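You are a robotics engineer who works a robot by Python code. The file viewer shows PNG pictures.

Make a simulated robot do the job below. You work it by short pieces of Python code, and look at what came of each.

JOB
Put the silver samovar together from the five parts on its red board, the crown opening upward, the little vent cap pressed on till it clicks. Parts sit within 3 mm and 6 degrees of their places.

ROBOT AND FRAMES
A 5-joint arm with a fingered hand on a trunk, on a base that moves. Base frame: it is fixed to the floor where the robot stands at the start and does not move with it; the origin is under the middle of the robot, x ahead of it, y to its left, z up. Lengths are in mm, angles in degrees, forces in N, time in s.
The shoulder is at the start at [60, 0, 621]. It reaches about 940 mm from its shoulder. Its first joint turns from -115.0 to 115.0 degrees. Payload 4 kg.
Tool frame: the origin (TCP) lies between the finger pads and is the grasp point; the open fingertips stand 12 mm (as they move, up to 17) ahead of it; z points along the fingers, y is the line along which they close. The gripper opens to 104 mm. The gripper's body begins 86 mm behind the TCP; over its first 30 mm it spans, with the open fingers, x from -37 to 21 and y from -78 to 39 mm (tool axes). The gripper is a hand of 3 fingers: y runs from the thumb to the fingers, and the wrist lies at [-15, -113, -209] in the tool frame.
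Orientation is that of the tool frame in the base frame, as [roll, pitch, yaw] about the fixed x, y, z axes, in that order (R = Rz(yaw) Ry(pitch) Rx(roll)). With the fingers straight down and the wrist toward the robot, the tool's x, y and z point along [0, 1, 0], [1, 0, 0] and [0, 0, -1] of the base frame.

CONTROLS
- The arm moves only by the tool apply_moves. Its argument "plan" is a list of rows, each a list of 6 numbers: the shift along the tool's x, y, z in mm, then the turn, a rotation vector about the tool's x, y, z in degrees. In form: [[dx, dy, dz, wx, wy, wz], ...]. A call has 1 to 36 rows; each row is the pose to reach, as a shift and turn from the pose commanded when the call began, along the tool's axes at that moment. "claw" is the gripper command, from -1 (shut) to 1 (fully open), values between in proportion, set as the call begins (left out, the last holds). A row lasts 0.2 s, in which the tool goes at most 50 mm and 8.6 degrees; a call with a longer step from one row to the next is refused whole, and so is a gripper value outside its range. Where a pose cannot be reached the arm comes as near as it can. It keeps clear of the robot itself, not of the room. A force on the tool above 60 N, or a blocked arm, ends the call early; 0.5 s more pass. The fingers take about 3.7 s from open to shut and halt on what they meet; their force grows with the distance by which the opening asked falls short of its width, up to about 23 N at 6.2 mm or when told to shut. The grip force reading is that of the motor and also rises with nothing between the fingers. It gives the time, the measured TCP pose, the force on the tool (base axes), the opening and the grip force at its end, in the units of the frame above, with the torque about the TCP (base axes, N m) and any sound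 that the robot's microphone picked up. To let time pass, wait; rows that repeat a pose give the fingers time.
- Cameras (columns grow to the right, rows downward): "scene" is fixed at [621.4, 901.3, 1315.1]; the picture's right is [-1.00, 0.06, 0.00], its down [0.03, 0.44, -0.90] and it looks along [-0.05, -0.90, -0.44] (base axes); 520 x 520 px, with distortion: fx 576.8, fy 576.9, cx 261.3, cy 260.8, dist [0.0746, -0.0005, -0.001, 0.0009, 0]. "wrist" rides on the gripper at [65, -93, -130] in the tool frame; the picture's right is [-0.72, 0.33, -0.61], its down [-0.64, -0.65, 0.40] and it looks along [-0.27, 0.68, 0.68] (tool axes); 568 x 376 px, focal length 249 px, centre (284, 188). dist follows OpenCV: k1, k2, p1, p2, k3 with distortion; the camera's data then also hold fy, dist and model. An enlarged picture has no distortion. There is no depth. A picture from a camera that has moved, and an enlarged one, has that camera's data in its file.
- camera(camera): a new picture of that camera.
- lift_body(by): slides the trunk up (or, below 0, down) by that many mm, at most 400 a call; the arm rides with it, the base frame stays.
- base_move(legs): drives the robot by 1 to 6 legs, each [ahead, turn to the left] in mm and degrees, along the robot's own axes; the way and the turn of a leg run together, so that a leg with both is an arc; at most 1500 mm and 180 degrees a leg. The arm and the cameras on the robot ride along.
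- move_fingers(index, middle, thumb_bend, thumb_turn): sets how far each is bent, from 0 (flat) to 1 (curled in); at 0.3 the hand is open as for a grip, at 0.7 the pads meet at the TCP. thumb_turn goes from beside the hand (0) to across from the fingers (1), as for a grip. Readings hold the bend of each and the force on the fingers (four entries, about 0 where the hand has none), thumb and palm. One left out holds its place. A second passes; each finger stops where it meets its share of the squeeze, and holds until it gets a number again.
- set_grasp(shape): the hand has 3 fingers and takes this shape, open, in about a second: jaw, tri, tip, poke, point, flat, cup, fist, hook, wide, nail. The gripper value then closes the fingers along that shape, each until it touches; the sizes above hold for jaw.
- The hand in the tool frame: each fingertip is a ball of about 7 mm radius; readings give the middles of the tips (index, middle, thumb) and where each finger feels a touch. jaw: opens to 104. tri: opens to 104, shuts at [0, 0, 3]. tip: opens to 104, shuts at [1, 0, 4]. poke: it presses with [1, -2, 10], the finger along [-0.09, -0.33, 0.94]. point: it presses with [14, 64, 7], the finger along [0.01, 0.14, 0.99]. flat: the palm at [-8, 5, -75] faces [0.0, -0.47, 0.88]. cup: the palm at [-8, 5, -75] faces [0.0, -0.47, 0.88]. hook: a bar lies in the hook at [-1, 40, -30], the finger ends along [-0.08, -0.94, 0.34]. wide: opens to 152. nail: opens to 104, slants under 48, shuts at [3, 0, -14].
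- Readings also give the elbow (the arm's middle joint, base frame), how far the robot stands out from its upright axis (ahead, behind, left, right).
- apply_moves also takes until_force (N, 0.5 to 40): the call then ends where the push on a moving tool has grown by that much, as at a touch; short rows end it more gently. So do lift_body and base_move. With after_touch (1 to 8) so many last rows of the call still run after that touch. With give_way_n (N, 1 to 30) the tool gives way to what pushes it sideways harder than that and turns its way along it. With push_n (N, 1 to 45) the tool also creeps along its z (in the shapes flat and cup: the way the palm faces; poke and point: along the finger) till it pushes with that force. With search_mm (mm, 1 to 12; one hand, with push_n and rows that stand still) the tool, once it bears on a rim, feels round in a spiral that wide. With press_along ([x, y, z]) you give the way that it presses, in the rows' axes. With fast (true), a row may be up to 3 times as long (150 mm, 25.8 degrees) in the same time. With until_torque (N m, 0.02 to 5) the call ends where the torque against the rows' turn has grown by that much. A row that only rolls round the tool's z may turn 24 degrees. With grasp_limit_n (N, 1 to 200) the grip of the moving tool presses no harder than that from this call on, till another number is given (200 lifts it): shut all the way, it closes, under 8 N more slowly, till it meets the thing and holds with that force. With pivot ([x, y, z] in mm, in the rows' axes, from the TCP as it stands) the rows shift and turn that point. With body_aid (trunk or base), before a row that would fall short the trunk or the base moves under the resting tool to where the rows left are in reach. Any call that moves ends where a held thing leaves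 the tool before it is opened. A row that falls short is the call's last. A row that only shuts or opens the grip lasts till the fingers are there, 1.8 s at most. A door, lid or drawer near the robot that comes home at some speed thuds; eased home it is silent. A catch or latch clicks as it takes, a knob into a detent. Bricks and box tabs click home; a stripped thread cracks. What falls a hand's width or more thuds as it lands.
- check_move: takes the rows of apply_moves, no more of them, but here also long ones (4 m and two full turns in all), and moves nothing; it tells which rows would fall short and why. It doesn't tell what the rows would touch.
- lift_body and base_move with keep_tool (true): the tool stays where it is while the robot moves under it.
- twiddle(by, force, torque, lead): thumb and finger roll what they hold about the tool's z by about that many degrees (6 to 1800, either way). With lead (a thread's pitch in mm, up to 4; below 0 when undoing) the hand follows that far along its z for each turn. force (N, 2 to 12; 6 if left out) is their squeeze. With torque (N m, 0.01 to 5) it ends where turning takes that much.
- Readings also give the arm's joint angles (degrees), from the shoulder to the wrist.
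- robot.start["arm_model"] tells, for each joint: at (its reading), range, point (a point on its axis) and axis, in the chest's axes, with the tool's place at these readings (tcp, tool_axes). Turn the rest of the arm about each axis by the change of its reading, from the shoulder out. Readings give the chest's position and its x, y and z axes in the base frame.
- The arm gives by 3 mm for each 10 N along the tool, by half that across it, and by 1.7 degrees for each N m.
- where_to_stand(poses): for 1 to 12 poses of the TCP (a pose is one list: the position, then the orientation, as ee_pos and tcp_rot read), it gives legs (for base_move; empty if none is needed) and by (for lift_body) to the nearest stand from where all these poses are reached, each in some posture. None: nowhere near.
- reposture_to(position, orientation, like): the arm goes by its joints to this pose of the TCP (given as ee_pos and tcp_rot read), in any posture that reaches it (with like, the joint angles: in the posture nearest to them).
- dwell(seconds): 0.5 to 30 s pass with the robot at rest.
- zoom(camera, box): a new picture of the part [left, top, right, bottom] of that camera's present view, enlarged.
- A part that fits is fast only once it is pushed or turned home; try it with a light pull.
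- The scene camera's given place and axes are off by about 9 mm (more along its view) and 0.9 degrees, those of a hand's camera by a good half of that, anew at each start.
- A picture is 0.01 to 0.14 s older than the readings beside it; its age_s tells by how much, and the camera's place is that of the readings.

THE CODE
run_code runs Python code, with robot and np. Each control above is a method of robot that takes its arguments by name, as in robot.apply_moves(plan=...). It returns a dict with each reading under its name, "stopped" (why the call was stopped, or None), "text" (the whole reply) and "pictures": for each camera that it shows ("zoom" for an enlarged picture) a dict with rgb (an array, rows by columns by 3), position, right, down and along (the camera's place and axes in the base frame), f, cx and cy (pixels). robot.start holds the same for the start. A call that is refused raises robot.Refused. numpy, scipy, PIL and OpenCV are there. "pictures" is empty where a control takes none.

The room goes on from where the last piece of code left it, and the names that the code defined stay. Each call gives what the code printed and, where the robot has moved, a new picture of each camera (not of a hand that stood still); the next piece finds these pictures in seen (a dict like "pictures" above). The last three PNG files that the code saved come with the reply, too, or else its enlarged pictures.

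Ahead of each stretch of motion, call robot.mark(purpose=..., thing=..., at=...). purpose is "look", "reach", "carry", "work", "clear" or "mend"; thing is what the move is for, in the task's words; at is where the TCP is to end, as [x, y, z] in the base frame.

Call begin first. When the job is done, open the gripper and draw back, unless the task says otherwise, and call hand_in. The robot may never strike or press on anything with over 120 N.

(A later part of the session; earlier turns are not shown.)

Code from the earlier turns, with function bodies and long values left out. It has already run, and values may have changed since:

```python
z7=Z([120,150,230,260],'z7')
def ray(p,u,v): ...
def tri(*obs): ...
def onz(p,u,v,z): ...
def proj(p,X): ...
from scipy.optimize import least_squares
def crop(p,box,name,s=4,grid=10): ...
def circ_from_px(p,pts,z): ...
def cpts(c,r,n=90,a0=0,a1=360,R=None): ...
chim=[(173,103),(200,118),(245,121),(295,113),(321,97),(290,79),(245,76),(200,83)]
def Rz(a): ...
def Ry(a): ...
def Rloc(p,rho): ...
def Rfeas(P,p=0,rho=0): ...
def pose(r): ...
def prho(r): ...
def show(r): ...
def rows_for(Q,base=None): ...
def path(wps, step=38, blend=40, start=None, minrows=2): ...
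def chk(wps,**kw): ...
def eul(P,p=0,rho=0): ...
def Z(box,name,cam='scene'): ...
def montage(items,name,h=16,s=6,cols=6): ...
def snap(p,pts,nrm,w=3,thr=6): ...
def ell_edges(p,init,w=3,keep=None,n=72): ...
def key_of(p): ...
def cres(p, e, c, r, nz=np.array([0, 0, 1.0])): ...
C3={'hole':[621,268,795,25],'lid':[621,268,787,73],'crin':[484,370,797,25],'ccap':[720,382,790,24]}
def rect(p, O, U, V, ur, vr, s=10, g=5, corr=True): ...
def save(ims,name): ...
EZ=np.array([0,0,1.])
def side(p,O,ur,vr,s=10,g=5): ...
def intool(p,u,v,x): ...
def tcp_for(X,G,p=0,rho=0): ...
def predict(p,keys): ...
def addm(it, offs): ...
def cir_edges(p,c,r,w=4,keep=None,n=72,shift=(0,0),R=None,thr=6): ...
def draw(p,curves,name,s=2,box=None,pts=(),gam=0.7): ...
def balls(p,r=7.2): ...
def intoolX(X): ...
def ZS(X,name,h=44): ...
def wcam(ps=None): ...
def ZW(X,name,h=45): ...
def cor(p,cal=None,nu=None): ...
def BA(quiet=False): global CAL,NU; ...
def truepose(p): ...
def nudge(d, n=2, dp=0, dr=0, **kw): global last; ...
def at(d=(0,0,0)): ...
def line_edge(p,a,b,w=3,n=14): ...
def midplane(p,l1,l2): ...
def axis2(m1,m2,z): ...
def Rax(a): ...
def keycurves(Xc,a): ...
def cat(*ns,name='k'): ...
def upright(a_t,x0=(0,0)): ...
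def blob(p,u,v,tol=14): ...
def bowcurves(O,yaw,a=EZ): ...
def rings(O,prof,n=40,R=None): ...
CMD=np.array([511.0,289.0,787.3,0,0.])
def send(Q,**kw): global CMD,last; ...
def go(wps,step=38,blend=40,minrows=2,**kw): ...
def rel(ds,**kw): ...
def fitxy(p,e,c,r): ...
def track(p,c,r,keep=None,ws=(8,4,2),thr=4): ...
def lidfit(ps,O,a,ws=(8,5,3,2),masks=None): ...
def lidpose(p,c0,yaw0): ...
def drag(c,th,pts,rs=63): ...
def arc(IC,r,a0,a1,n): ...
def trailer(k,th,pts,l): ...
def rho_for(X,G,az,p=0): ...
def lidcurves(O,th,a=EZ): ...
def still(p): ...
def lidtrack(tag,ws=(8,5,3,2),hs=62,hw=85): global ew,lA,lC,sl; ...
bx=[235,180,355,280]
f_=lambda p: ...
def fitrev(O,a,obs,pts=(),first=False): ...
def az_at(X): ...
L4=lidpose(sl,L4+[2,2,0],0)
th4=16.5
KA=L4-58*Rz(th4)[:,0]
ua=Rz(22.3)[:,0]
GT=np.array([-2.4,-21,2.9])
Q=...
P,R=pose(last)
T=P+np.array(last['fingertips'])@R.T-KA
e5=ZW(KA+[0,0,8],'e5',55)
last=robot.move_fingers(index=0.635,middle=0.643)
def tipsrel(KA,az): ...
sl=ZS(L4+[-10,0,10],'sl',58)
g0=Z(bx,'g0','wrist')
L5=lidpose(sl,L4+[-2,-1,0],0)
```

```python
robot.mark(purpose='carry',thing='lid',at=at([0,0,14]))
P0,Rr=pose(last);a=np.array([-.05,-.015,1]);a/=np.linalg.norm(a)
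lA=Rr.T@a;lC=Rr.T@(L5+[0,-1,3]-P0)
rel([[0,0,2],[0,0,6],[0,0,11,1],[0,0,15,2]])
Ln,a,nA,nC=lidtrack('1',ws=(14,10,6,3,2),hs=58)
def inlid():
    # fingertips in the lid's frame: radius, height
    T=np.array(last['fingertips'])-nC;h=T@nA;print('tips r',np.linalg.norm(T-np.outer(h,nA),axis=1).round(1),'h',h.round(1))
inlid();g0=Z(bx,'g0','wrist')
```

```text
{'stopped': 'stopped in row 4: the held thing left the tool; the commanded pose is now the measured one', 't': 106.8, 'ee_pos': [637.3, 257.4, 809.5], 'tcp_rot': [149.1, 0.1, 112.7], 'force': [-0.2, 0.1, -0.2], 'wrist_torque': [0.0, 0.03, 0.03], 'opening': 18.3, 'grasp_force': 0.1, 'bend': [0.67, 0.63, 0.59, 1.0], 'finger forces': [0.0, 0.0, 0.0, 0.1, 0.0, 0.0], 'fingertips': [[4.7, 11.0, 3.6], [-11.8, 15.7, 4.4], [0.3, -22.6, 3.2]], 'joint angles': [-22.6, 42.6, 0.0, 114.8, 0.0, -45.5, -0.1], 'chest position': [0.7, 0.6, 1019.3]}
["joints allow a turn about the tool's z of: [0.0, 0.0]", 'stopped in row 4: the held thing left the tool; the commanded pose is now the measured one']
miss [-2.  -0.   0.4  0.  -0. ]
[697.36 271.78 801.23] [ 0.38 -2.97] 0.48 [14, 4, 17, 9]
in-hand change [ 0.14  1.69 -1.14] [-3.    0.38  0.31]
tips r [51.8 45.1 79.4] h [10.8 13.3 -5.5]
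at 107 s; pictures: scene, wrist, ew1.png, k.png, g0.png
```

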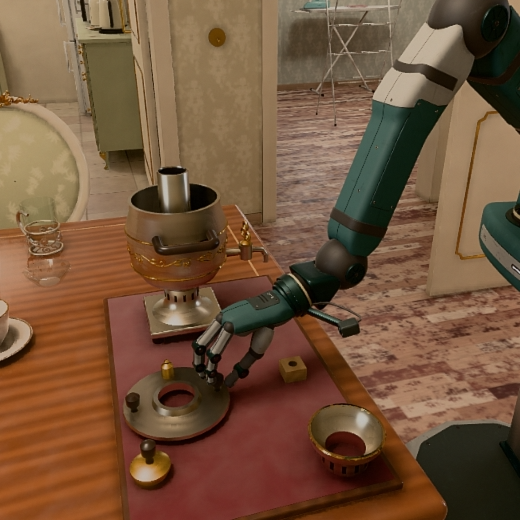

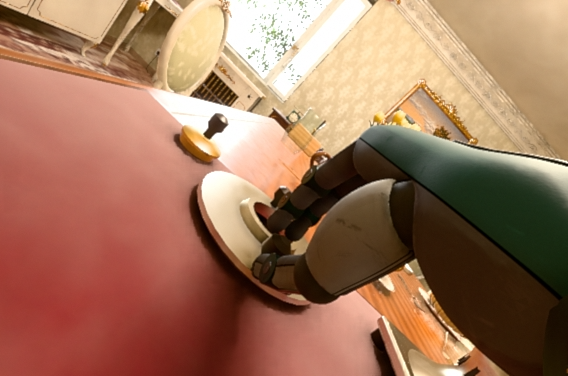

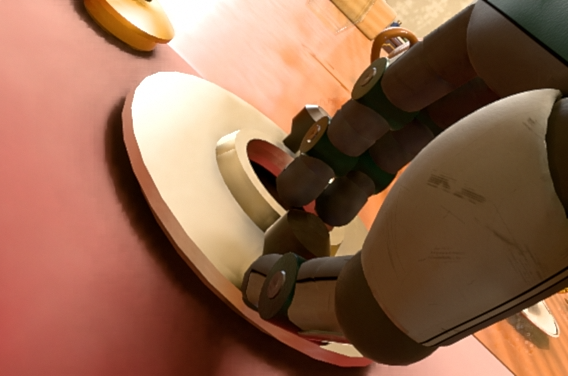

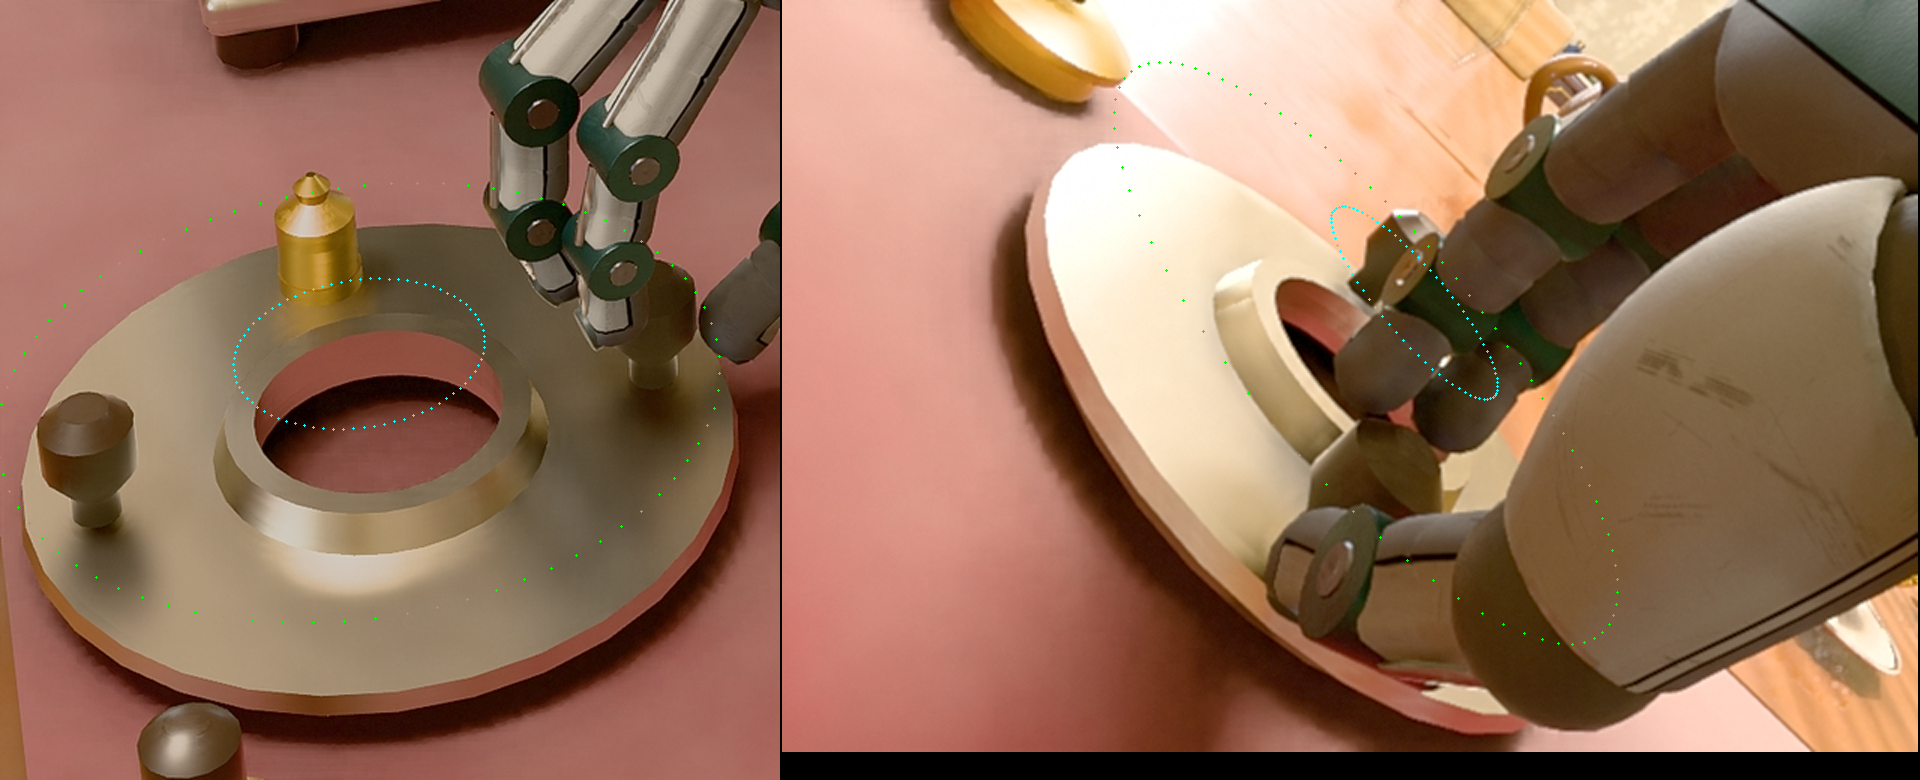

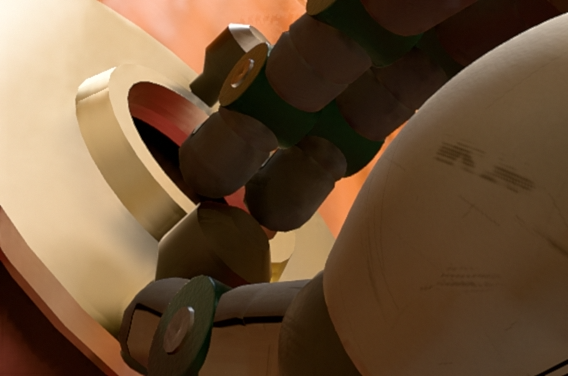

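```python
L4=lidpose(sl,onz(cor(sl),378/1.5,411/1.5,792.4),0)
kb2=onz(cor(sl),85/1.5,410/1.5,810.3);th4=np.degrees(np.arctan2(*(kb2-L4)[1::-1]));KA=L4-58*Rz(th4)[:,0];print(th4,np.linalg.norm((kb2-L4)[:2]),KA,intoolX(KA+[0,0,15]))
vt=onz(cor(sl),311/1.5,174/1.5,812.3);print(np.degrees(np.arctan2(*(vt-L4)[1::-1]))+90)
LP=-21;HK=np.array([0,0,15.0]);GA=np.array([-1.2,0.8,3.5])
w=tcp_for(KA+HK,GA,LP,0);print(w,CMD)
robot.mark(purpose='mend',thing='lid',at=[float(x) for x in w[:3]])
send([CMD+(w-CMD)*t for t in (0,0.15,0.45,0.75,0.93,1)],claw=-0.44,grasp_limit_n=12)
print(intoolX(KA+HK))
sl=ZS(KA+[10,0,15],'sl',44);e5=ZW(KA+[0,0,12],'e5',50)
draw(sl,lidcurves(L4,th4)+balls(sl),'x1',s=1.5);draw(e5,lidcurves(L4,th4)+balls(e5),'x2',s=2);cat('x1','x2')
```

```text
[694.85043194 268.86804166 784.4       ] [694.90486537 268.99273565 792.4       ]
17.419035619656224 57.53394285841871 [639.56469176 251.62998284 784.4       ] [-6.2 -5.3  8.6]
16.645728647369978
[637.25836621 251.98420373 802.38083713 -21.           0.        ] [637.3        257.4        809.5        -30.90003403  -0.10070769]
{'stopped': None, 't': 108.5, 'ee_pos': [639.6, 252.7, 802.1], 'tcp_rot': [158.7, -0.1, 112.1], 'force': [0.7, 0.0, 1.0], 'wrist_torque': [0.0, -0.04, 0.01], 'opening': 29.5, 'grasp_force': 0.2, 'bend': [0.59, 0.59, 0.59, 1.0], 'finger forces': [0.0, 0.1, 0.0, 0.1, 0.0, 0.1], 'fingertips': [[6.0, 20.9, 4.6], [-11.8, 20.5, 4.8], [0.3, -22.6, 3.2]], 'joint angles': [-22.1, 40.9, 0.0, 111.2, 0.0, -30.4, 0.1], 'chest position': [0.7, 0.6, 1019.3]}
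["joints allow a turn about the tool's z of: [0.0, 0.0]"]
miss [ 2.3  0.7 -0.3 -0.3  0.1]
[-1.  -1.4  2.4]
at 108 s; pictures: scene, wrist, sl.png, e5.png, k.png
```

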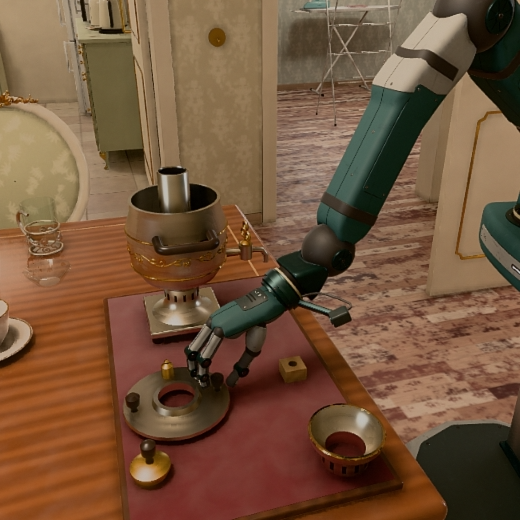

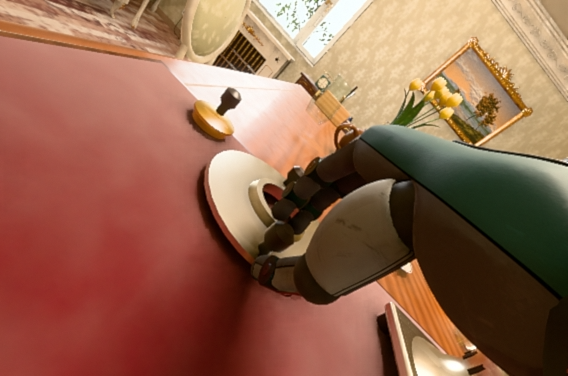

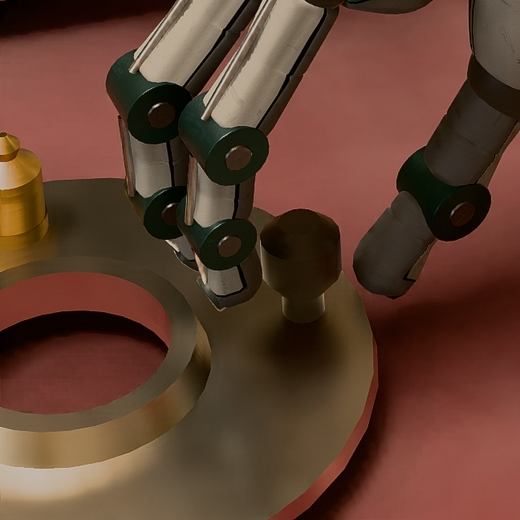

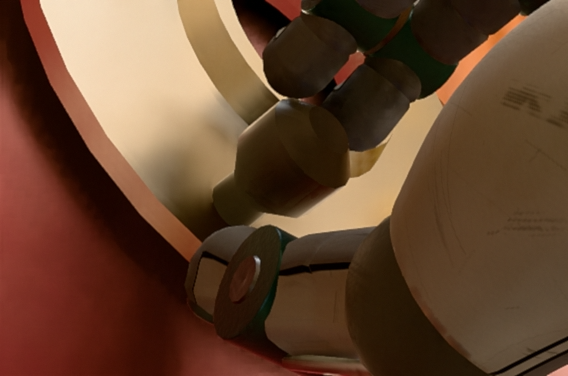

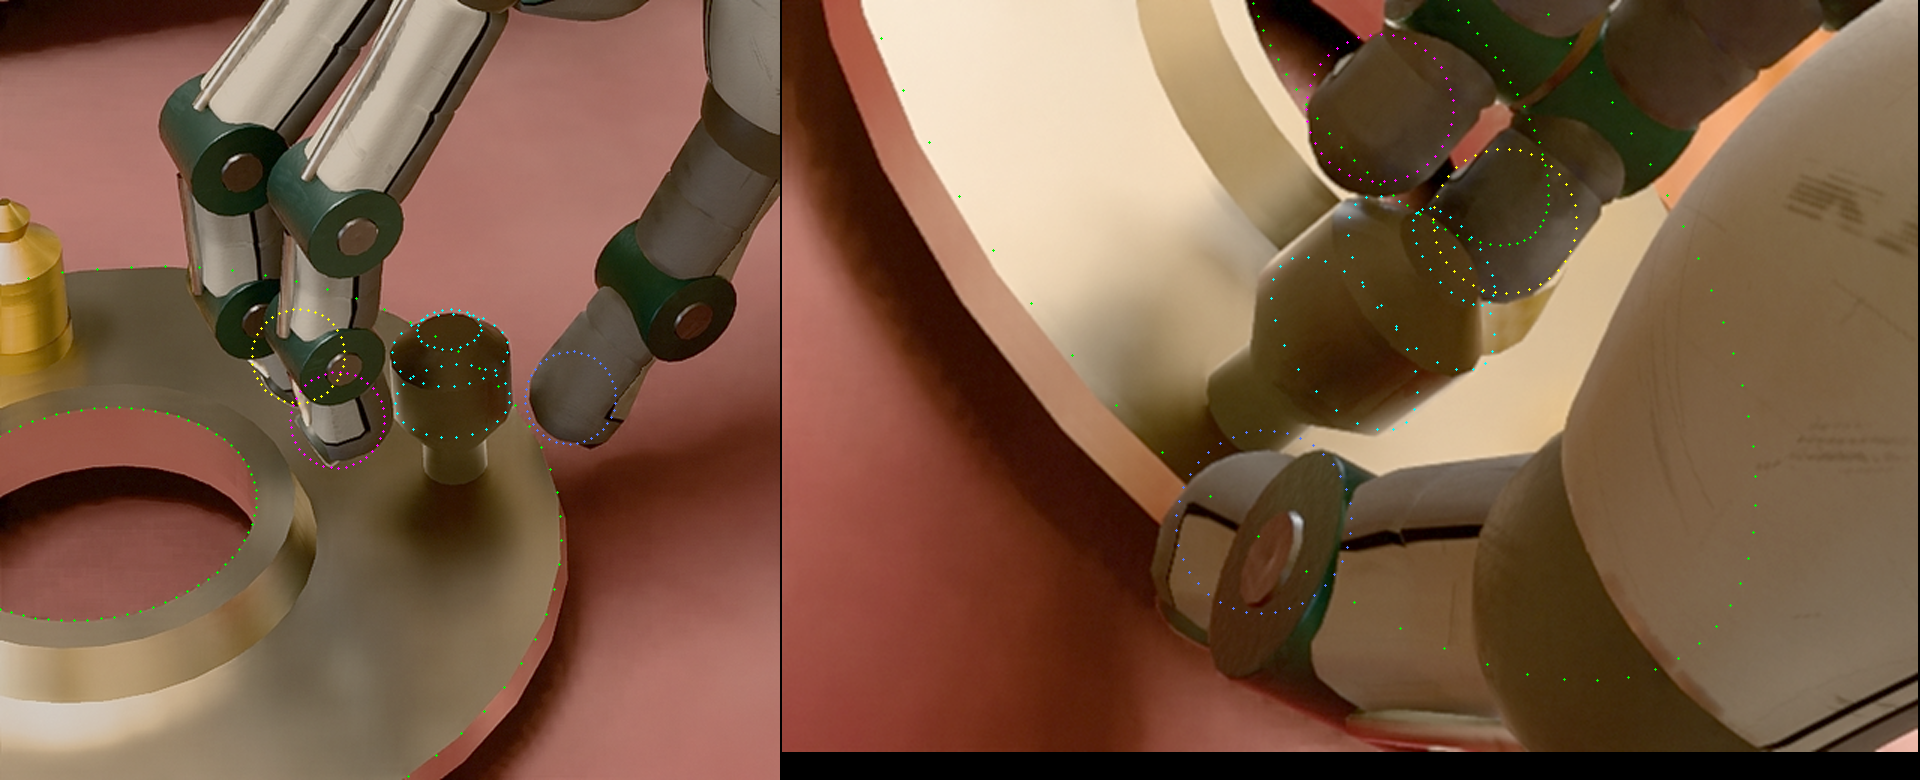

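```python
d=pose(last)[1]@[0.5,-1,0]+[0,0,-0.5]
robot.mark(purpose='reach',thing='lid',at=at(d))
rel([d]*5,claw=-1,grasp_limit_n=12)
sl=ZS(L4+[-10,0,10],'sl',58);g0=Z(bx,'g0','wrist');L5=lidpose(sl,L4,0);tipsrel(L5-58*Rz(th4)[:,0],22.1)
draw(sl,lidcurves(L5,th4),'x1',s=1.5);draw(g0,lidcurves(L5,th4),'x2',s=2);cat('x1','x2')
```

```text
{'stopped': None, 't': 109.9, 'ee_pos': [637.2, 252.1, 800.0], 'tcp_rot': [158.7, -0.1, 112.2], 'force': [-0.7, -0.2, -0.3], 'wrist_torque': [-0.02, 0.12, 0.01], 'opening': 10.4, 'grasp_force': 9.2, 'bend': [0.65, 0.67, 0.65, 1.0], 'finger forces': [5.8, 2.6, 0.0, 0.0, 7.6, 0.1], 'fingertips': [[6.2, 12.8, 3.7], [-10.9, 10.8, 4.3], [0.5, -14.8, 3.5]], 'joint angles': [-22.2, 40.9, 0.0, 111.3, 0.0, -30.5, 0.2], 'chest position': [0.7, 0.6, 1019.3]}
['mean force: [0.37, 0.32, 0.66]', 'touch: [[4.6, 9.1, 3.4], [-8.0, 7.8, 2.4], [-0.1, -16.5, 9.2]]', "joints allow a turn about the tool's z of: [0.0, 0.0]"]
miss [ 0.3 -0.2 -1.4 -0.2  0.1]
[694.00993017 268.31880856 784.4       ] [694.06217078 268.51904611 792.4       ]
[[ 12.2   7.7  16.8]
 [ 10.6  -9.4  15.5]
 [-13.6   1.9   7. ]]
at 110 s; pictures: scene, wrist, sl.png, g0.png, k.png
```

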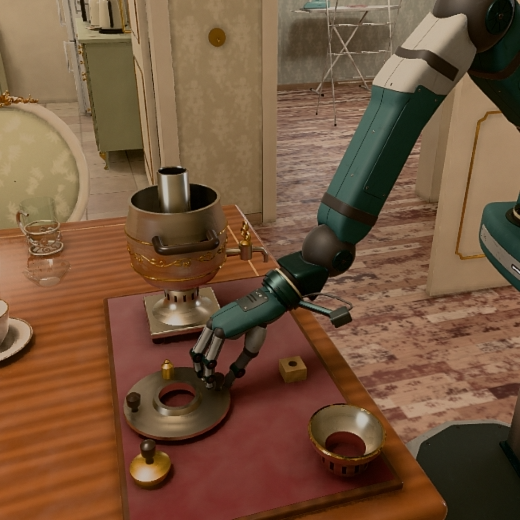

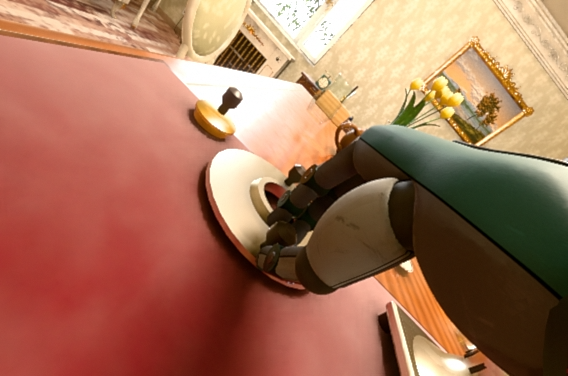

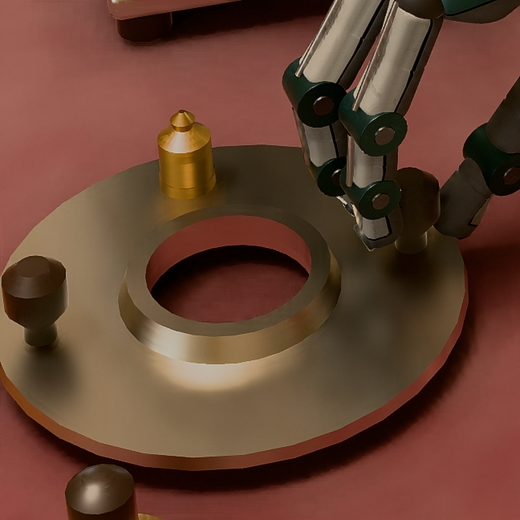

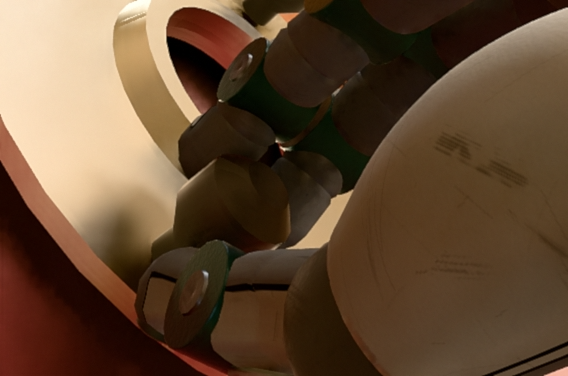

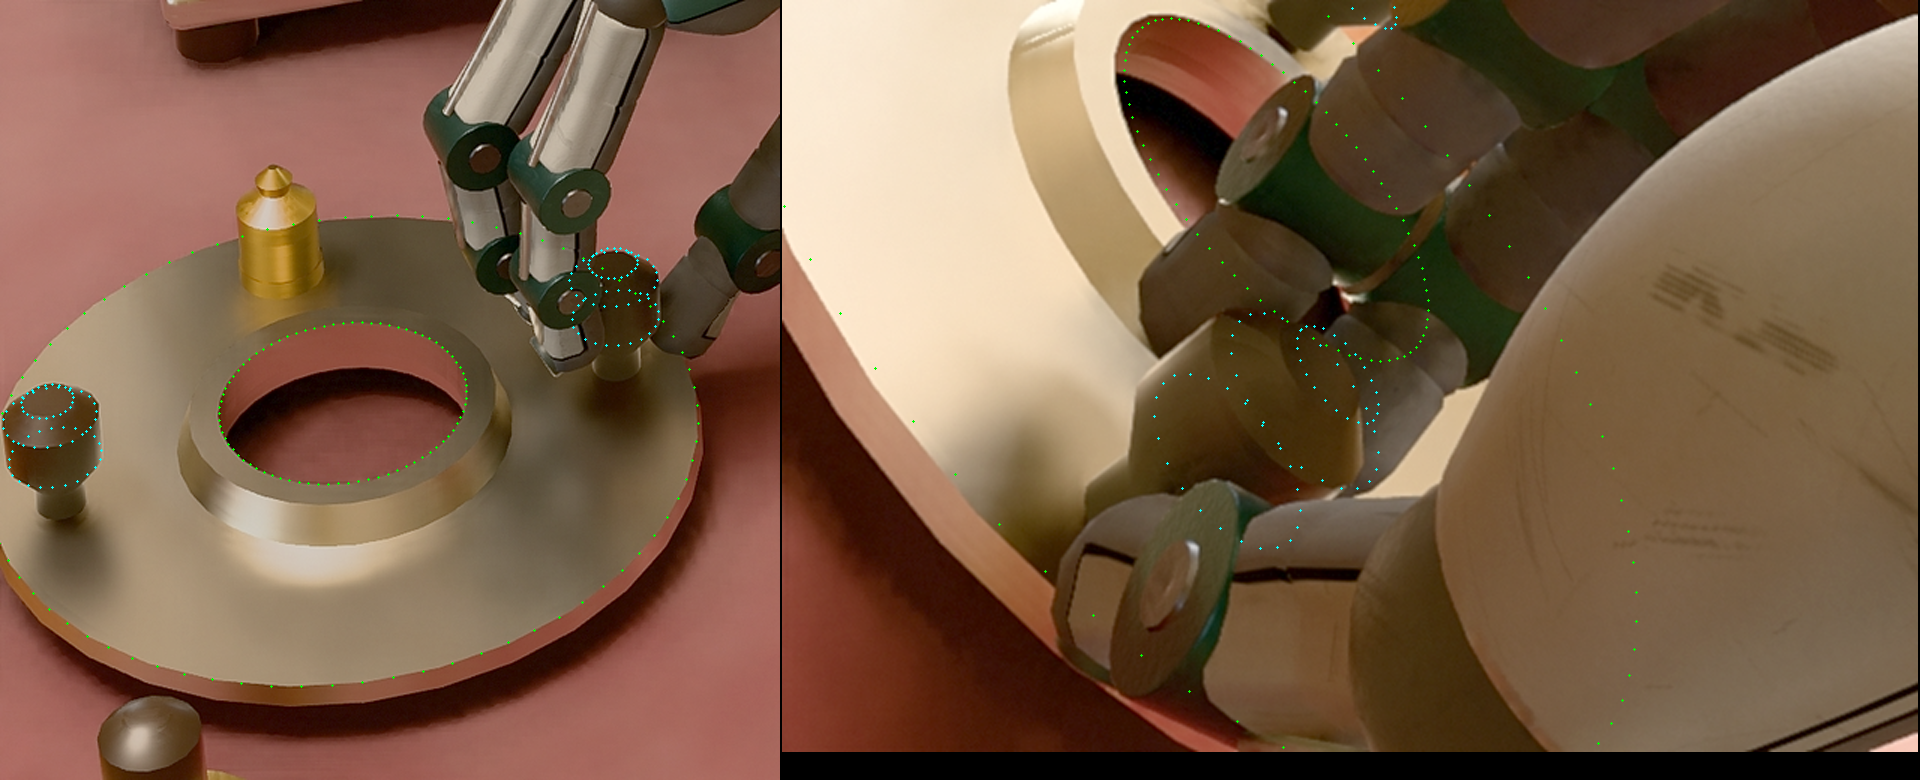

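```python
robot.mark(purpose='carry',thing='lid',at=at([0,0,16]))
P0,Rr=pose(last);lA=Rr.T@EZ;lC=Rr.T@(L5-P0)
rel([[0,0,2],[0,0,6],[0,0,12],[0,0,16]])
Ln,a,nA,nC=lidtrack('1',ws=(14,10,6,3,2),hs=58)
inlid();g0=Z(bx,'g0','wrist')
```

```text
{'stopped': None, 't': 111.2, 'ee_pos': [638.0, 252.9, 815.5], 'tcp_rot': [159.0, -0.2, 112.2], 'force': [-0.1, -0.1, -1.5], 'wrist_torque': [-0.06, 0.1, -0.03], 'opening': 9.6, 'grasp_force': 12.6, 'bend': [0.65, 0.68, 0.65, 1.0], 'finger forces': [8.3, 2.9, 0.0, 0.1, 10.6, 0.1], 'fingertips': [[7.5, 13.0, 4.3], [-12.4, 9.7, 3.7], [0.5, -14.8, 3.5]], 'joint angles': [-22.2, 38.5, 0.0, 111.8, 0.0, -28.3, 0.2], 'chest position': [0.9, 0.7, 1019.3]}
['touch: [[4.8, 9.0, 2.5], [-6.7, 8.1, 2.7], [-0.3, -13.6, 7.7]]', "joints allow a turn about the tool's z of: [0.0, 0.0]"]
miss [ 1.   0.7 -1.5  0.2  0.1]
[691.01 275.58 799.28] [ 1.36 -3.35] 0.39 [100, 60, 49, 30]
in-hand change [ 7.22 -1.16 -0.09] [-3.52 -0.33 -0.02]
tips r [44.6 48.8 70.2] h [16.5 17.   7.7]
at 111 s; pictures: scene, wrist, ew1.png, k.png, g0.png
```

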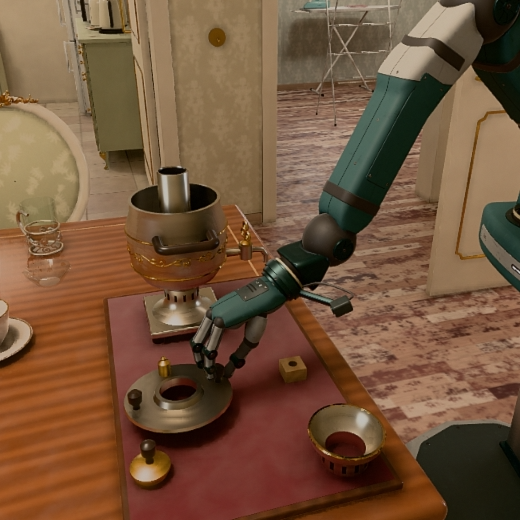

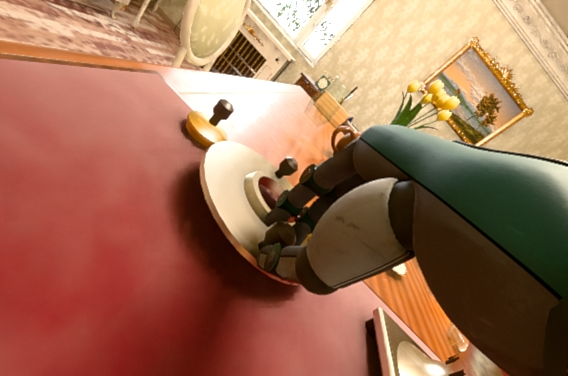

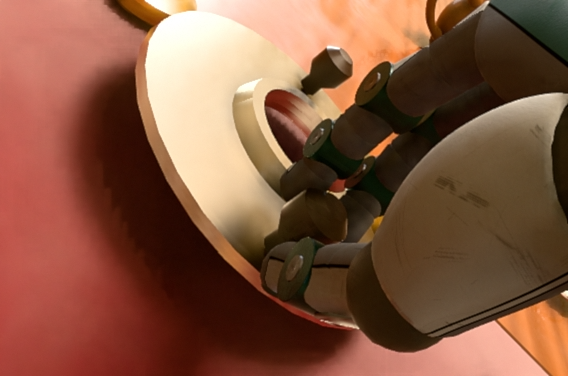

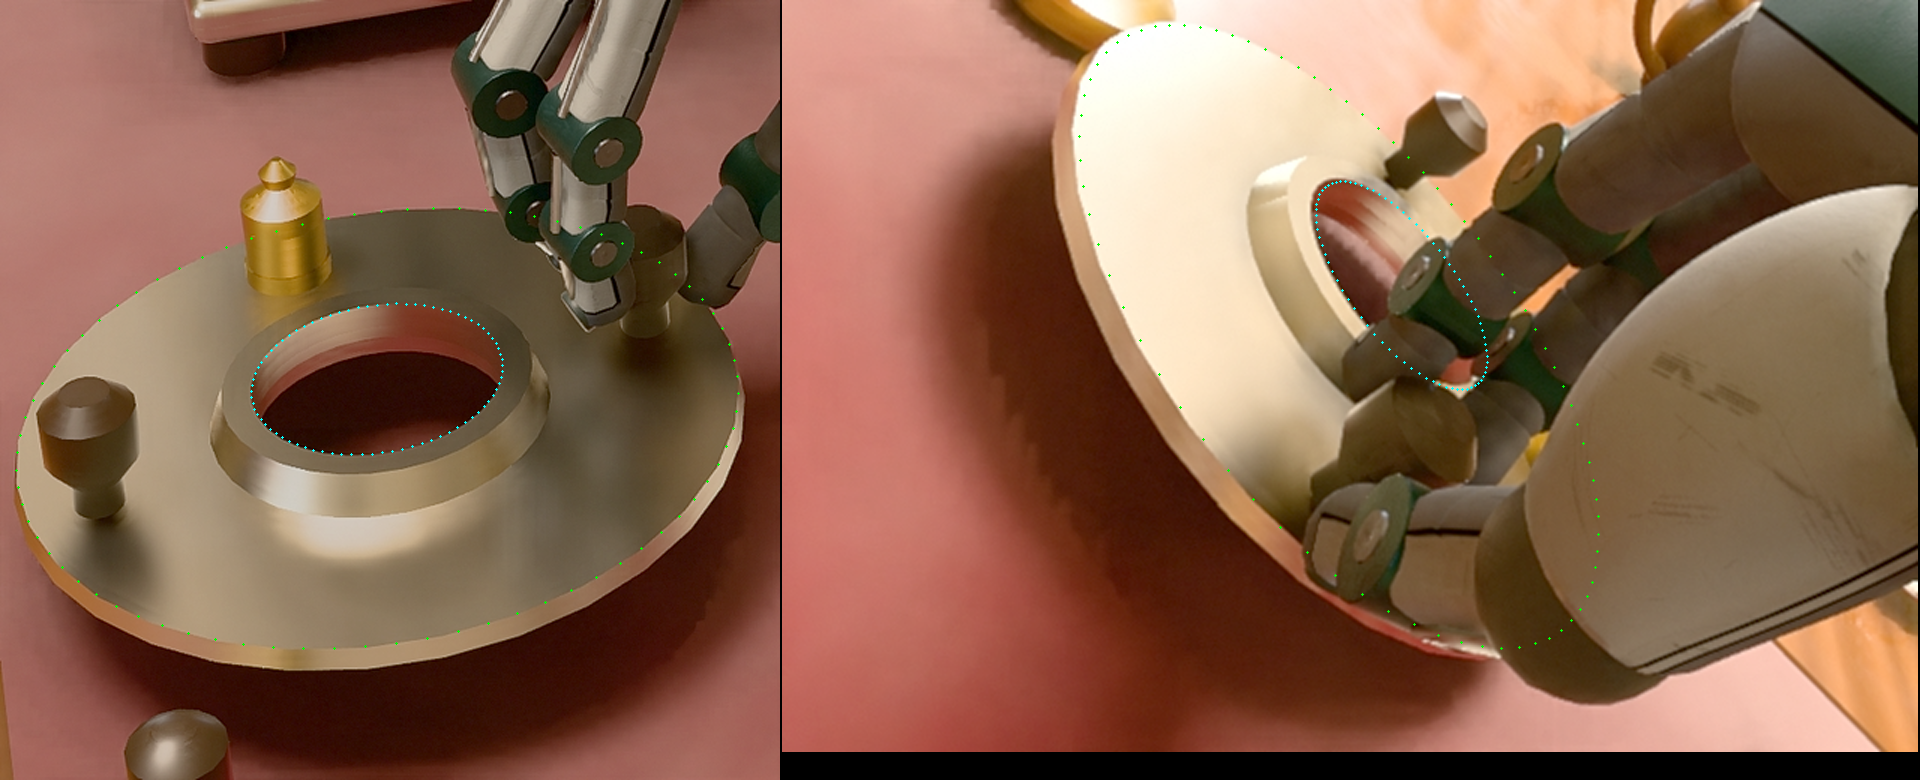

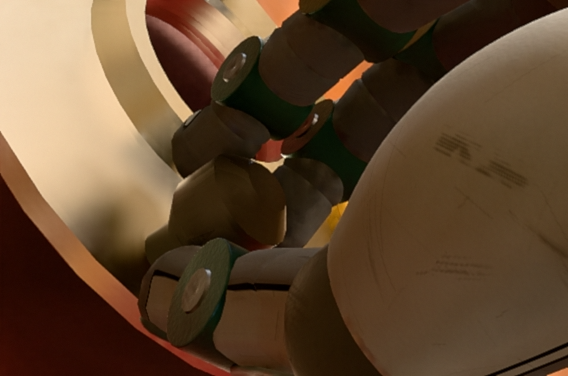

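```python
lA,lC=nA,nC
last=robot.dwell(seconds=2);show(last)
g1=Z(bx,'g1','wrist')
Ln,a,nA,nC=lidtrack('1',ws=(12,8,5,3,2),hs=58);inlid()
save([f_(g0),f_(g1),np.clip(128+2*(f_(g1).astype(int)-f_(g0)),0,255).astype(np.uint8)],'g')
```

```text
{'stopped': None, 't': 113.2, 'ee_pos': [638.1, 252.9, 815.3], 'tcp_rot': [159.0, -0.2, 112.2], 'force': [-1.5, -0.4, -1.3], 'wrist_torque': [-0.08, 0.1, 0.01], 'opening': 9.6, 'grasp_force': 12.2, 'bend': [0.65, 0.68, 0.65, 1.0], 'finger forces': [9.2, 4.9, 0.1, 0.0, 10.7, 0.0], 'fingertips': [[7.3, 13.1, 4.9], [-11.5, 10.5, 4.3], [1.3, -15.1, 3.2]], 'joint angles': [-22.2, 38.6, 0.0, 111.8, 0.0, -28.4, 0.2], 'chest position': [0.9, 0.7, 1019.3]}
['mean force: [-0.15, 0.22, -1.85]', 'touch: [[4.9, 9.5, 3.3], [-5.3, 7.5, 2.8], [0.9, -13.5, 7.6]]']
[692.15 273.11 799.19] [ 0.65 -2.6 ] 0.4 [90, 59, 48, 26]
in-hand change [-2.68  0.07 -0.11] [ 0.97 -0.32 -0.18]
tips r [44.7 47.1 70.7] h [16.1 16.6  8. ]
at 113 s; pictures: scene, wrist, ew1.png, k.png, g.png
```

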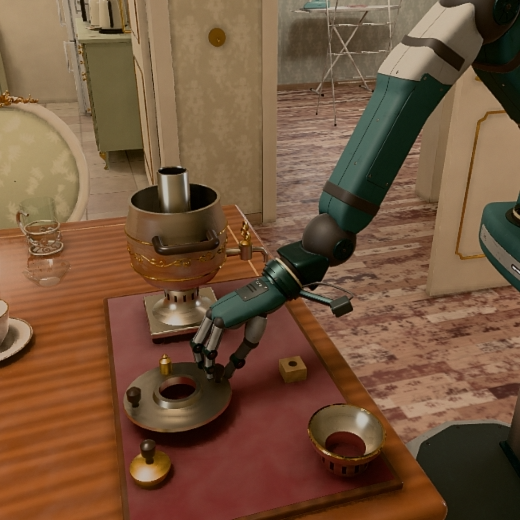

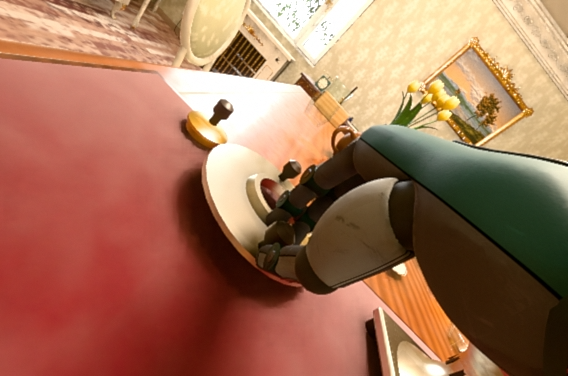

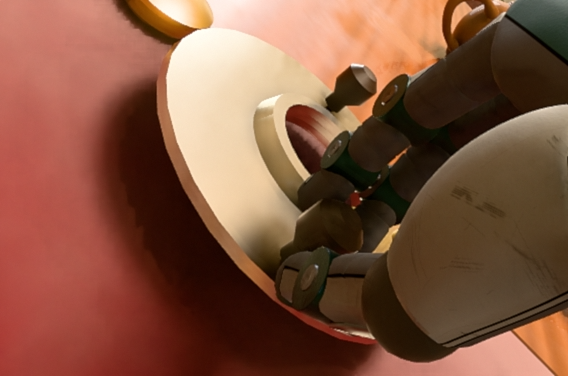

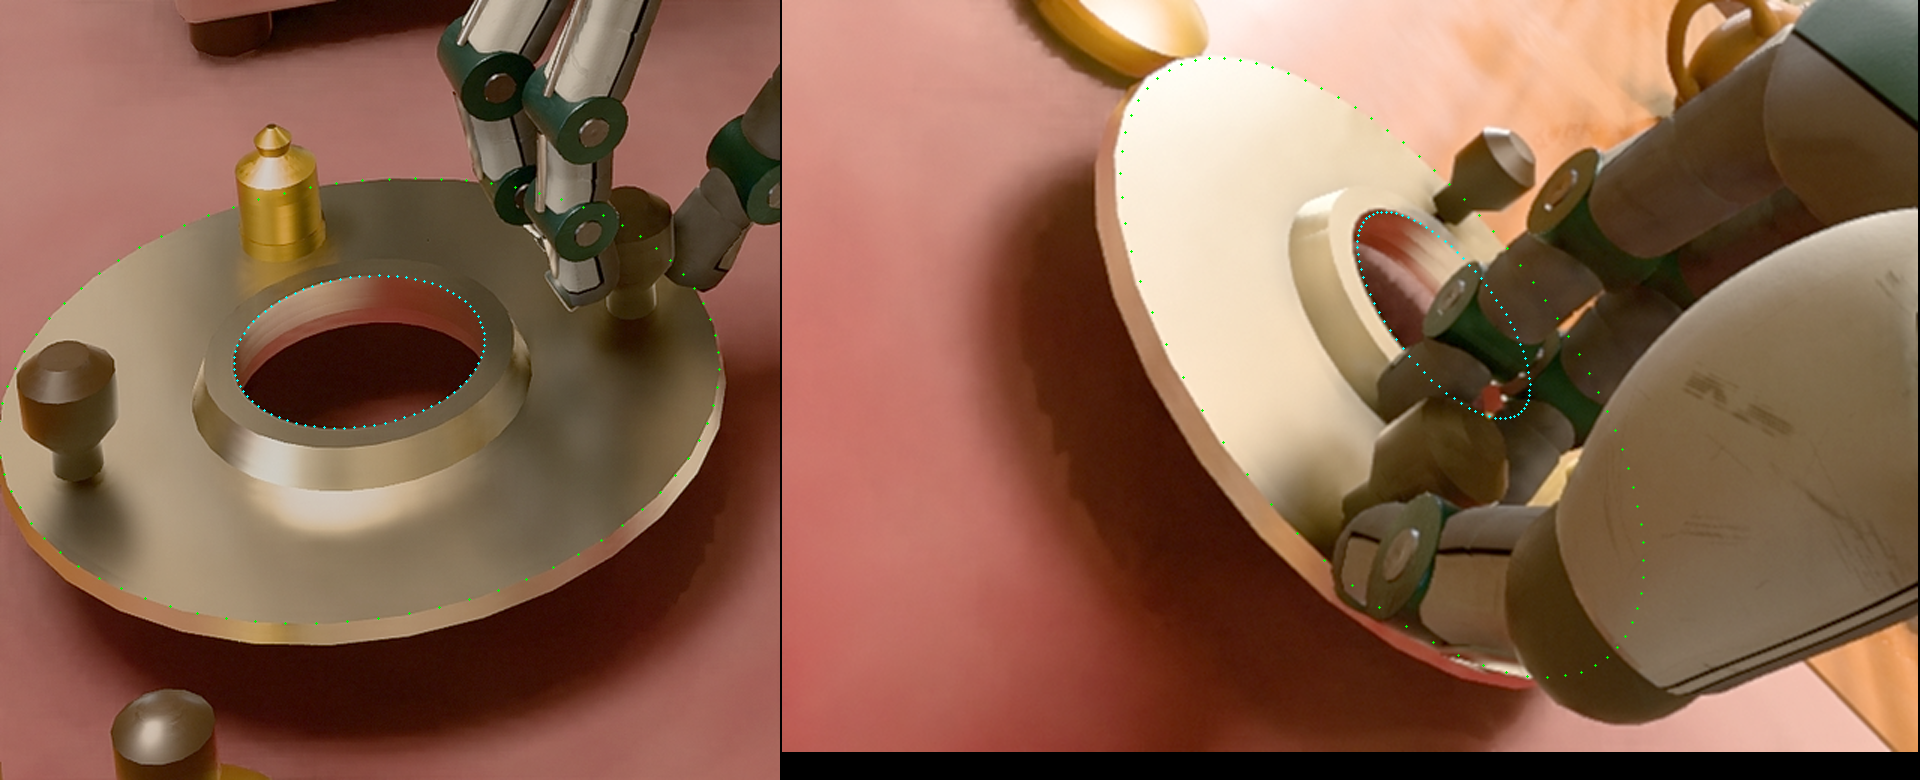

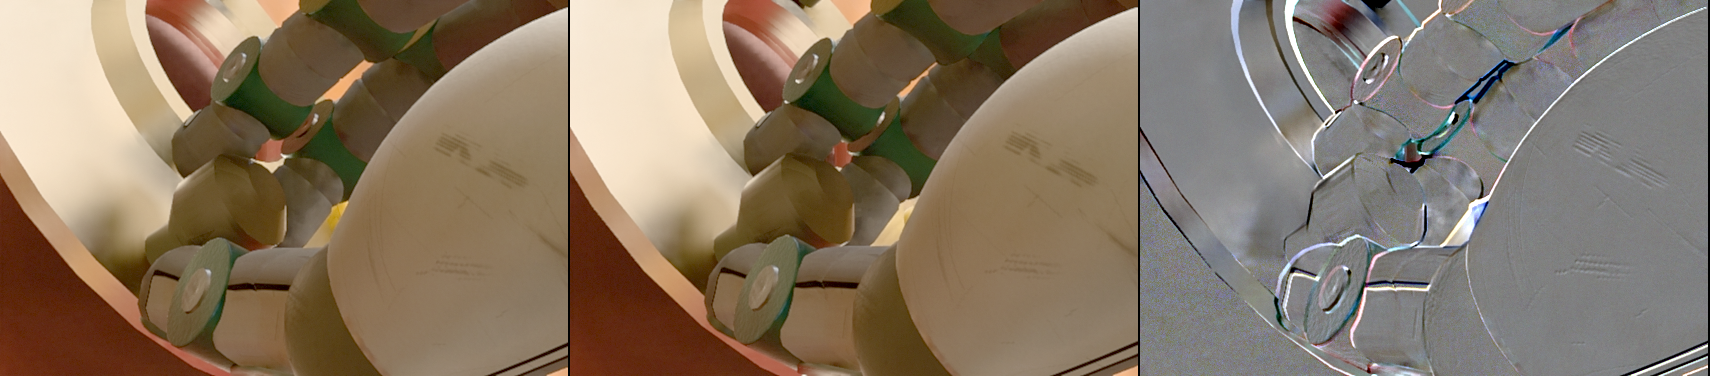

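```python
lA,lC=nA,nC;pr=upright(lA,(-21,0));print(pr)
SA=np.r_[C3['rim'][:2],0];ZR=C3['rim'][2]
zc=least_squares(lambda z:circ_from_px(cor(z7),chim,z[0])[0][1]-SA[1],[1039.]).x[0];print(zc,circ_from_px(cor(z7),chim,zc))
W=[tcp_for(X,lC,*pr) for X in ([686,264,1074],SA+[0,0,1074],SA+[0,0,1052])]
Q=path(W,step=30,blend=90,start=CMD);print(len(Q),robot.check_move(plan=rows_for(Q))['text'])
print([(q[:3]+Rfeas(q[:3],q[3],q[4])@lC).round().tolist() for q in Q])
```

```text
[-20.65583478  -2.90249727]
1038.9396176683097 (array([696.63080778,  50.73429471,  23.13937143]), np.float64(0.5509292533354184))
18 every row is in reach
fingertips at the last pose, as now bent (base frame): [[651.0, 56.0, 1070.0], [649.0, 37.0, 1071.0], [625.0, 47.0, 1062.0]]
[[691.0, 272.0, 810.0], [691.0, 272.0, 829.0], [690.0, 271.0, 858.0], [690.0, 270.0, 886.0], [689.0, 269.0, 915.0], [689.0, 268.0, 944.0], [688.0, 267.0, 972.0], [688.0, 265.0, 1001.0], [687.0, 257.0, 1028.0], [688.0, 240.0, 1052.0], [689.0, 214.0, 1067.0], [691.0, 184.0, 1073.0], [692.0, 152.0, 1074.0], [694.0, 121.0, 1074.0], [695.0, 90.0, 1072.0], [696.0, 63.0, 1069.0], [697.0, 51.0, 1060.0], [697.0, 51.0, 1052.0]]
at 113 s; pictures: scene, wrist
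```

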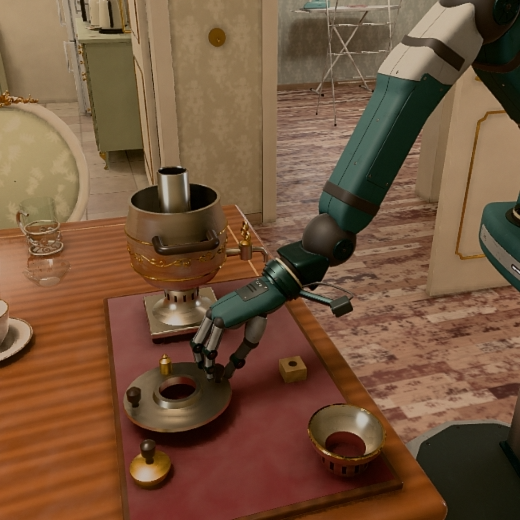

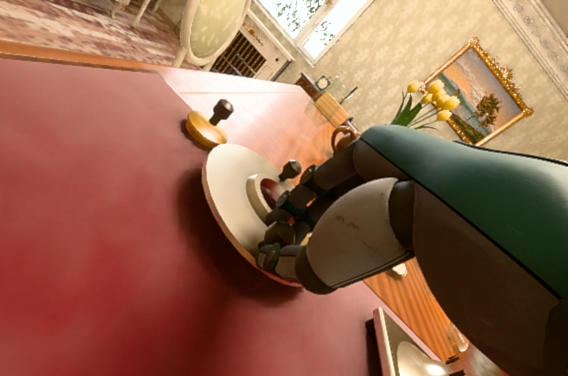

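```python
W=[tcp_for(X,lC,*pr) for X in ([686,264,1076],SA+[0,0,1076],SA+[0,0,1053])]
Q=path(W,step=25,blend=90,start=CMD)
Q=list(Q[:-3])+[Q[-4]+(Q[-3]-Q[-4])*0.8,Q[-3]+(Q[-2]-Q[-3])*0.55,Q[-2],Q[-1]]
robot.mark(purpose='carry',thing='lid',at=[float(x) for x in Q[-1][:3]])
send(Q)
Ln,a,nA,nC=lidtrack('2',ws=(12,8,5,3,2),hs=58);inlid();print(Ln-SA)
```

```text
{'stopped': None, 't': 118.0, 'ee_pos': [638.1, 47.8, 1068.2], 'tcp_rot': [159.2, 2.4, 95.0], 'force': [-1.1, -0.5, -2.2], 'wrist_torque': [0.0, 0.11, -0.02], 'opening': 10.1, 'grasp_force': 12.1, 'bend': [0.65, 0.68, 0.64, 1.0], 'finger forces': [10.9, 5.9, 0.0, 0.1, 12.6, 0.0], 'fingertips': [[5.7, 12.7, 4.2], [-11.5, 10.5, 4.3], [0.3, -14.3, 2.8]], 'joint angles': [-3.4, 5.2, 0.0, 111.9, 0.0, 5.1, -2.9], 'chest position': [0.8, 0.6, 1019.3]}
['touch: [[4.2, 8.8, 2.9], [-6.9, 7.5, 3.2], [1.3, -13.5, 7.4]]', "joints allow a turn about the tool's z of: [0.0, 0.0]"]
miss [-0.9 -0.4 -1.2 -0.2  0. ]
[ 698.13   49.59 1051.42] [-0.4  -0.61] 0.31 [89, 58, 35, 17]
in-hand change [-0.97  1.97  1.4 ] [-0.52 -0.26 -0.07]
tips r [47.4 49.1 72.3] h [17.4 17.4  9.6]
[   1.54544463   -1.13962156 1051.41562488]
at 118 s; pictures: scene, wrist, sl2.png, ew2.png, k.png
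```

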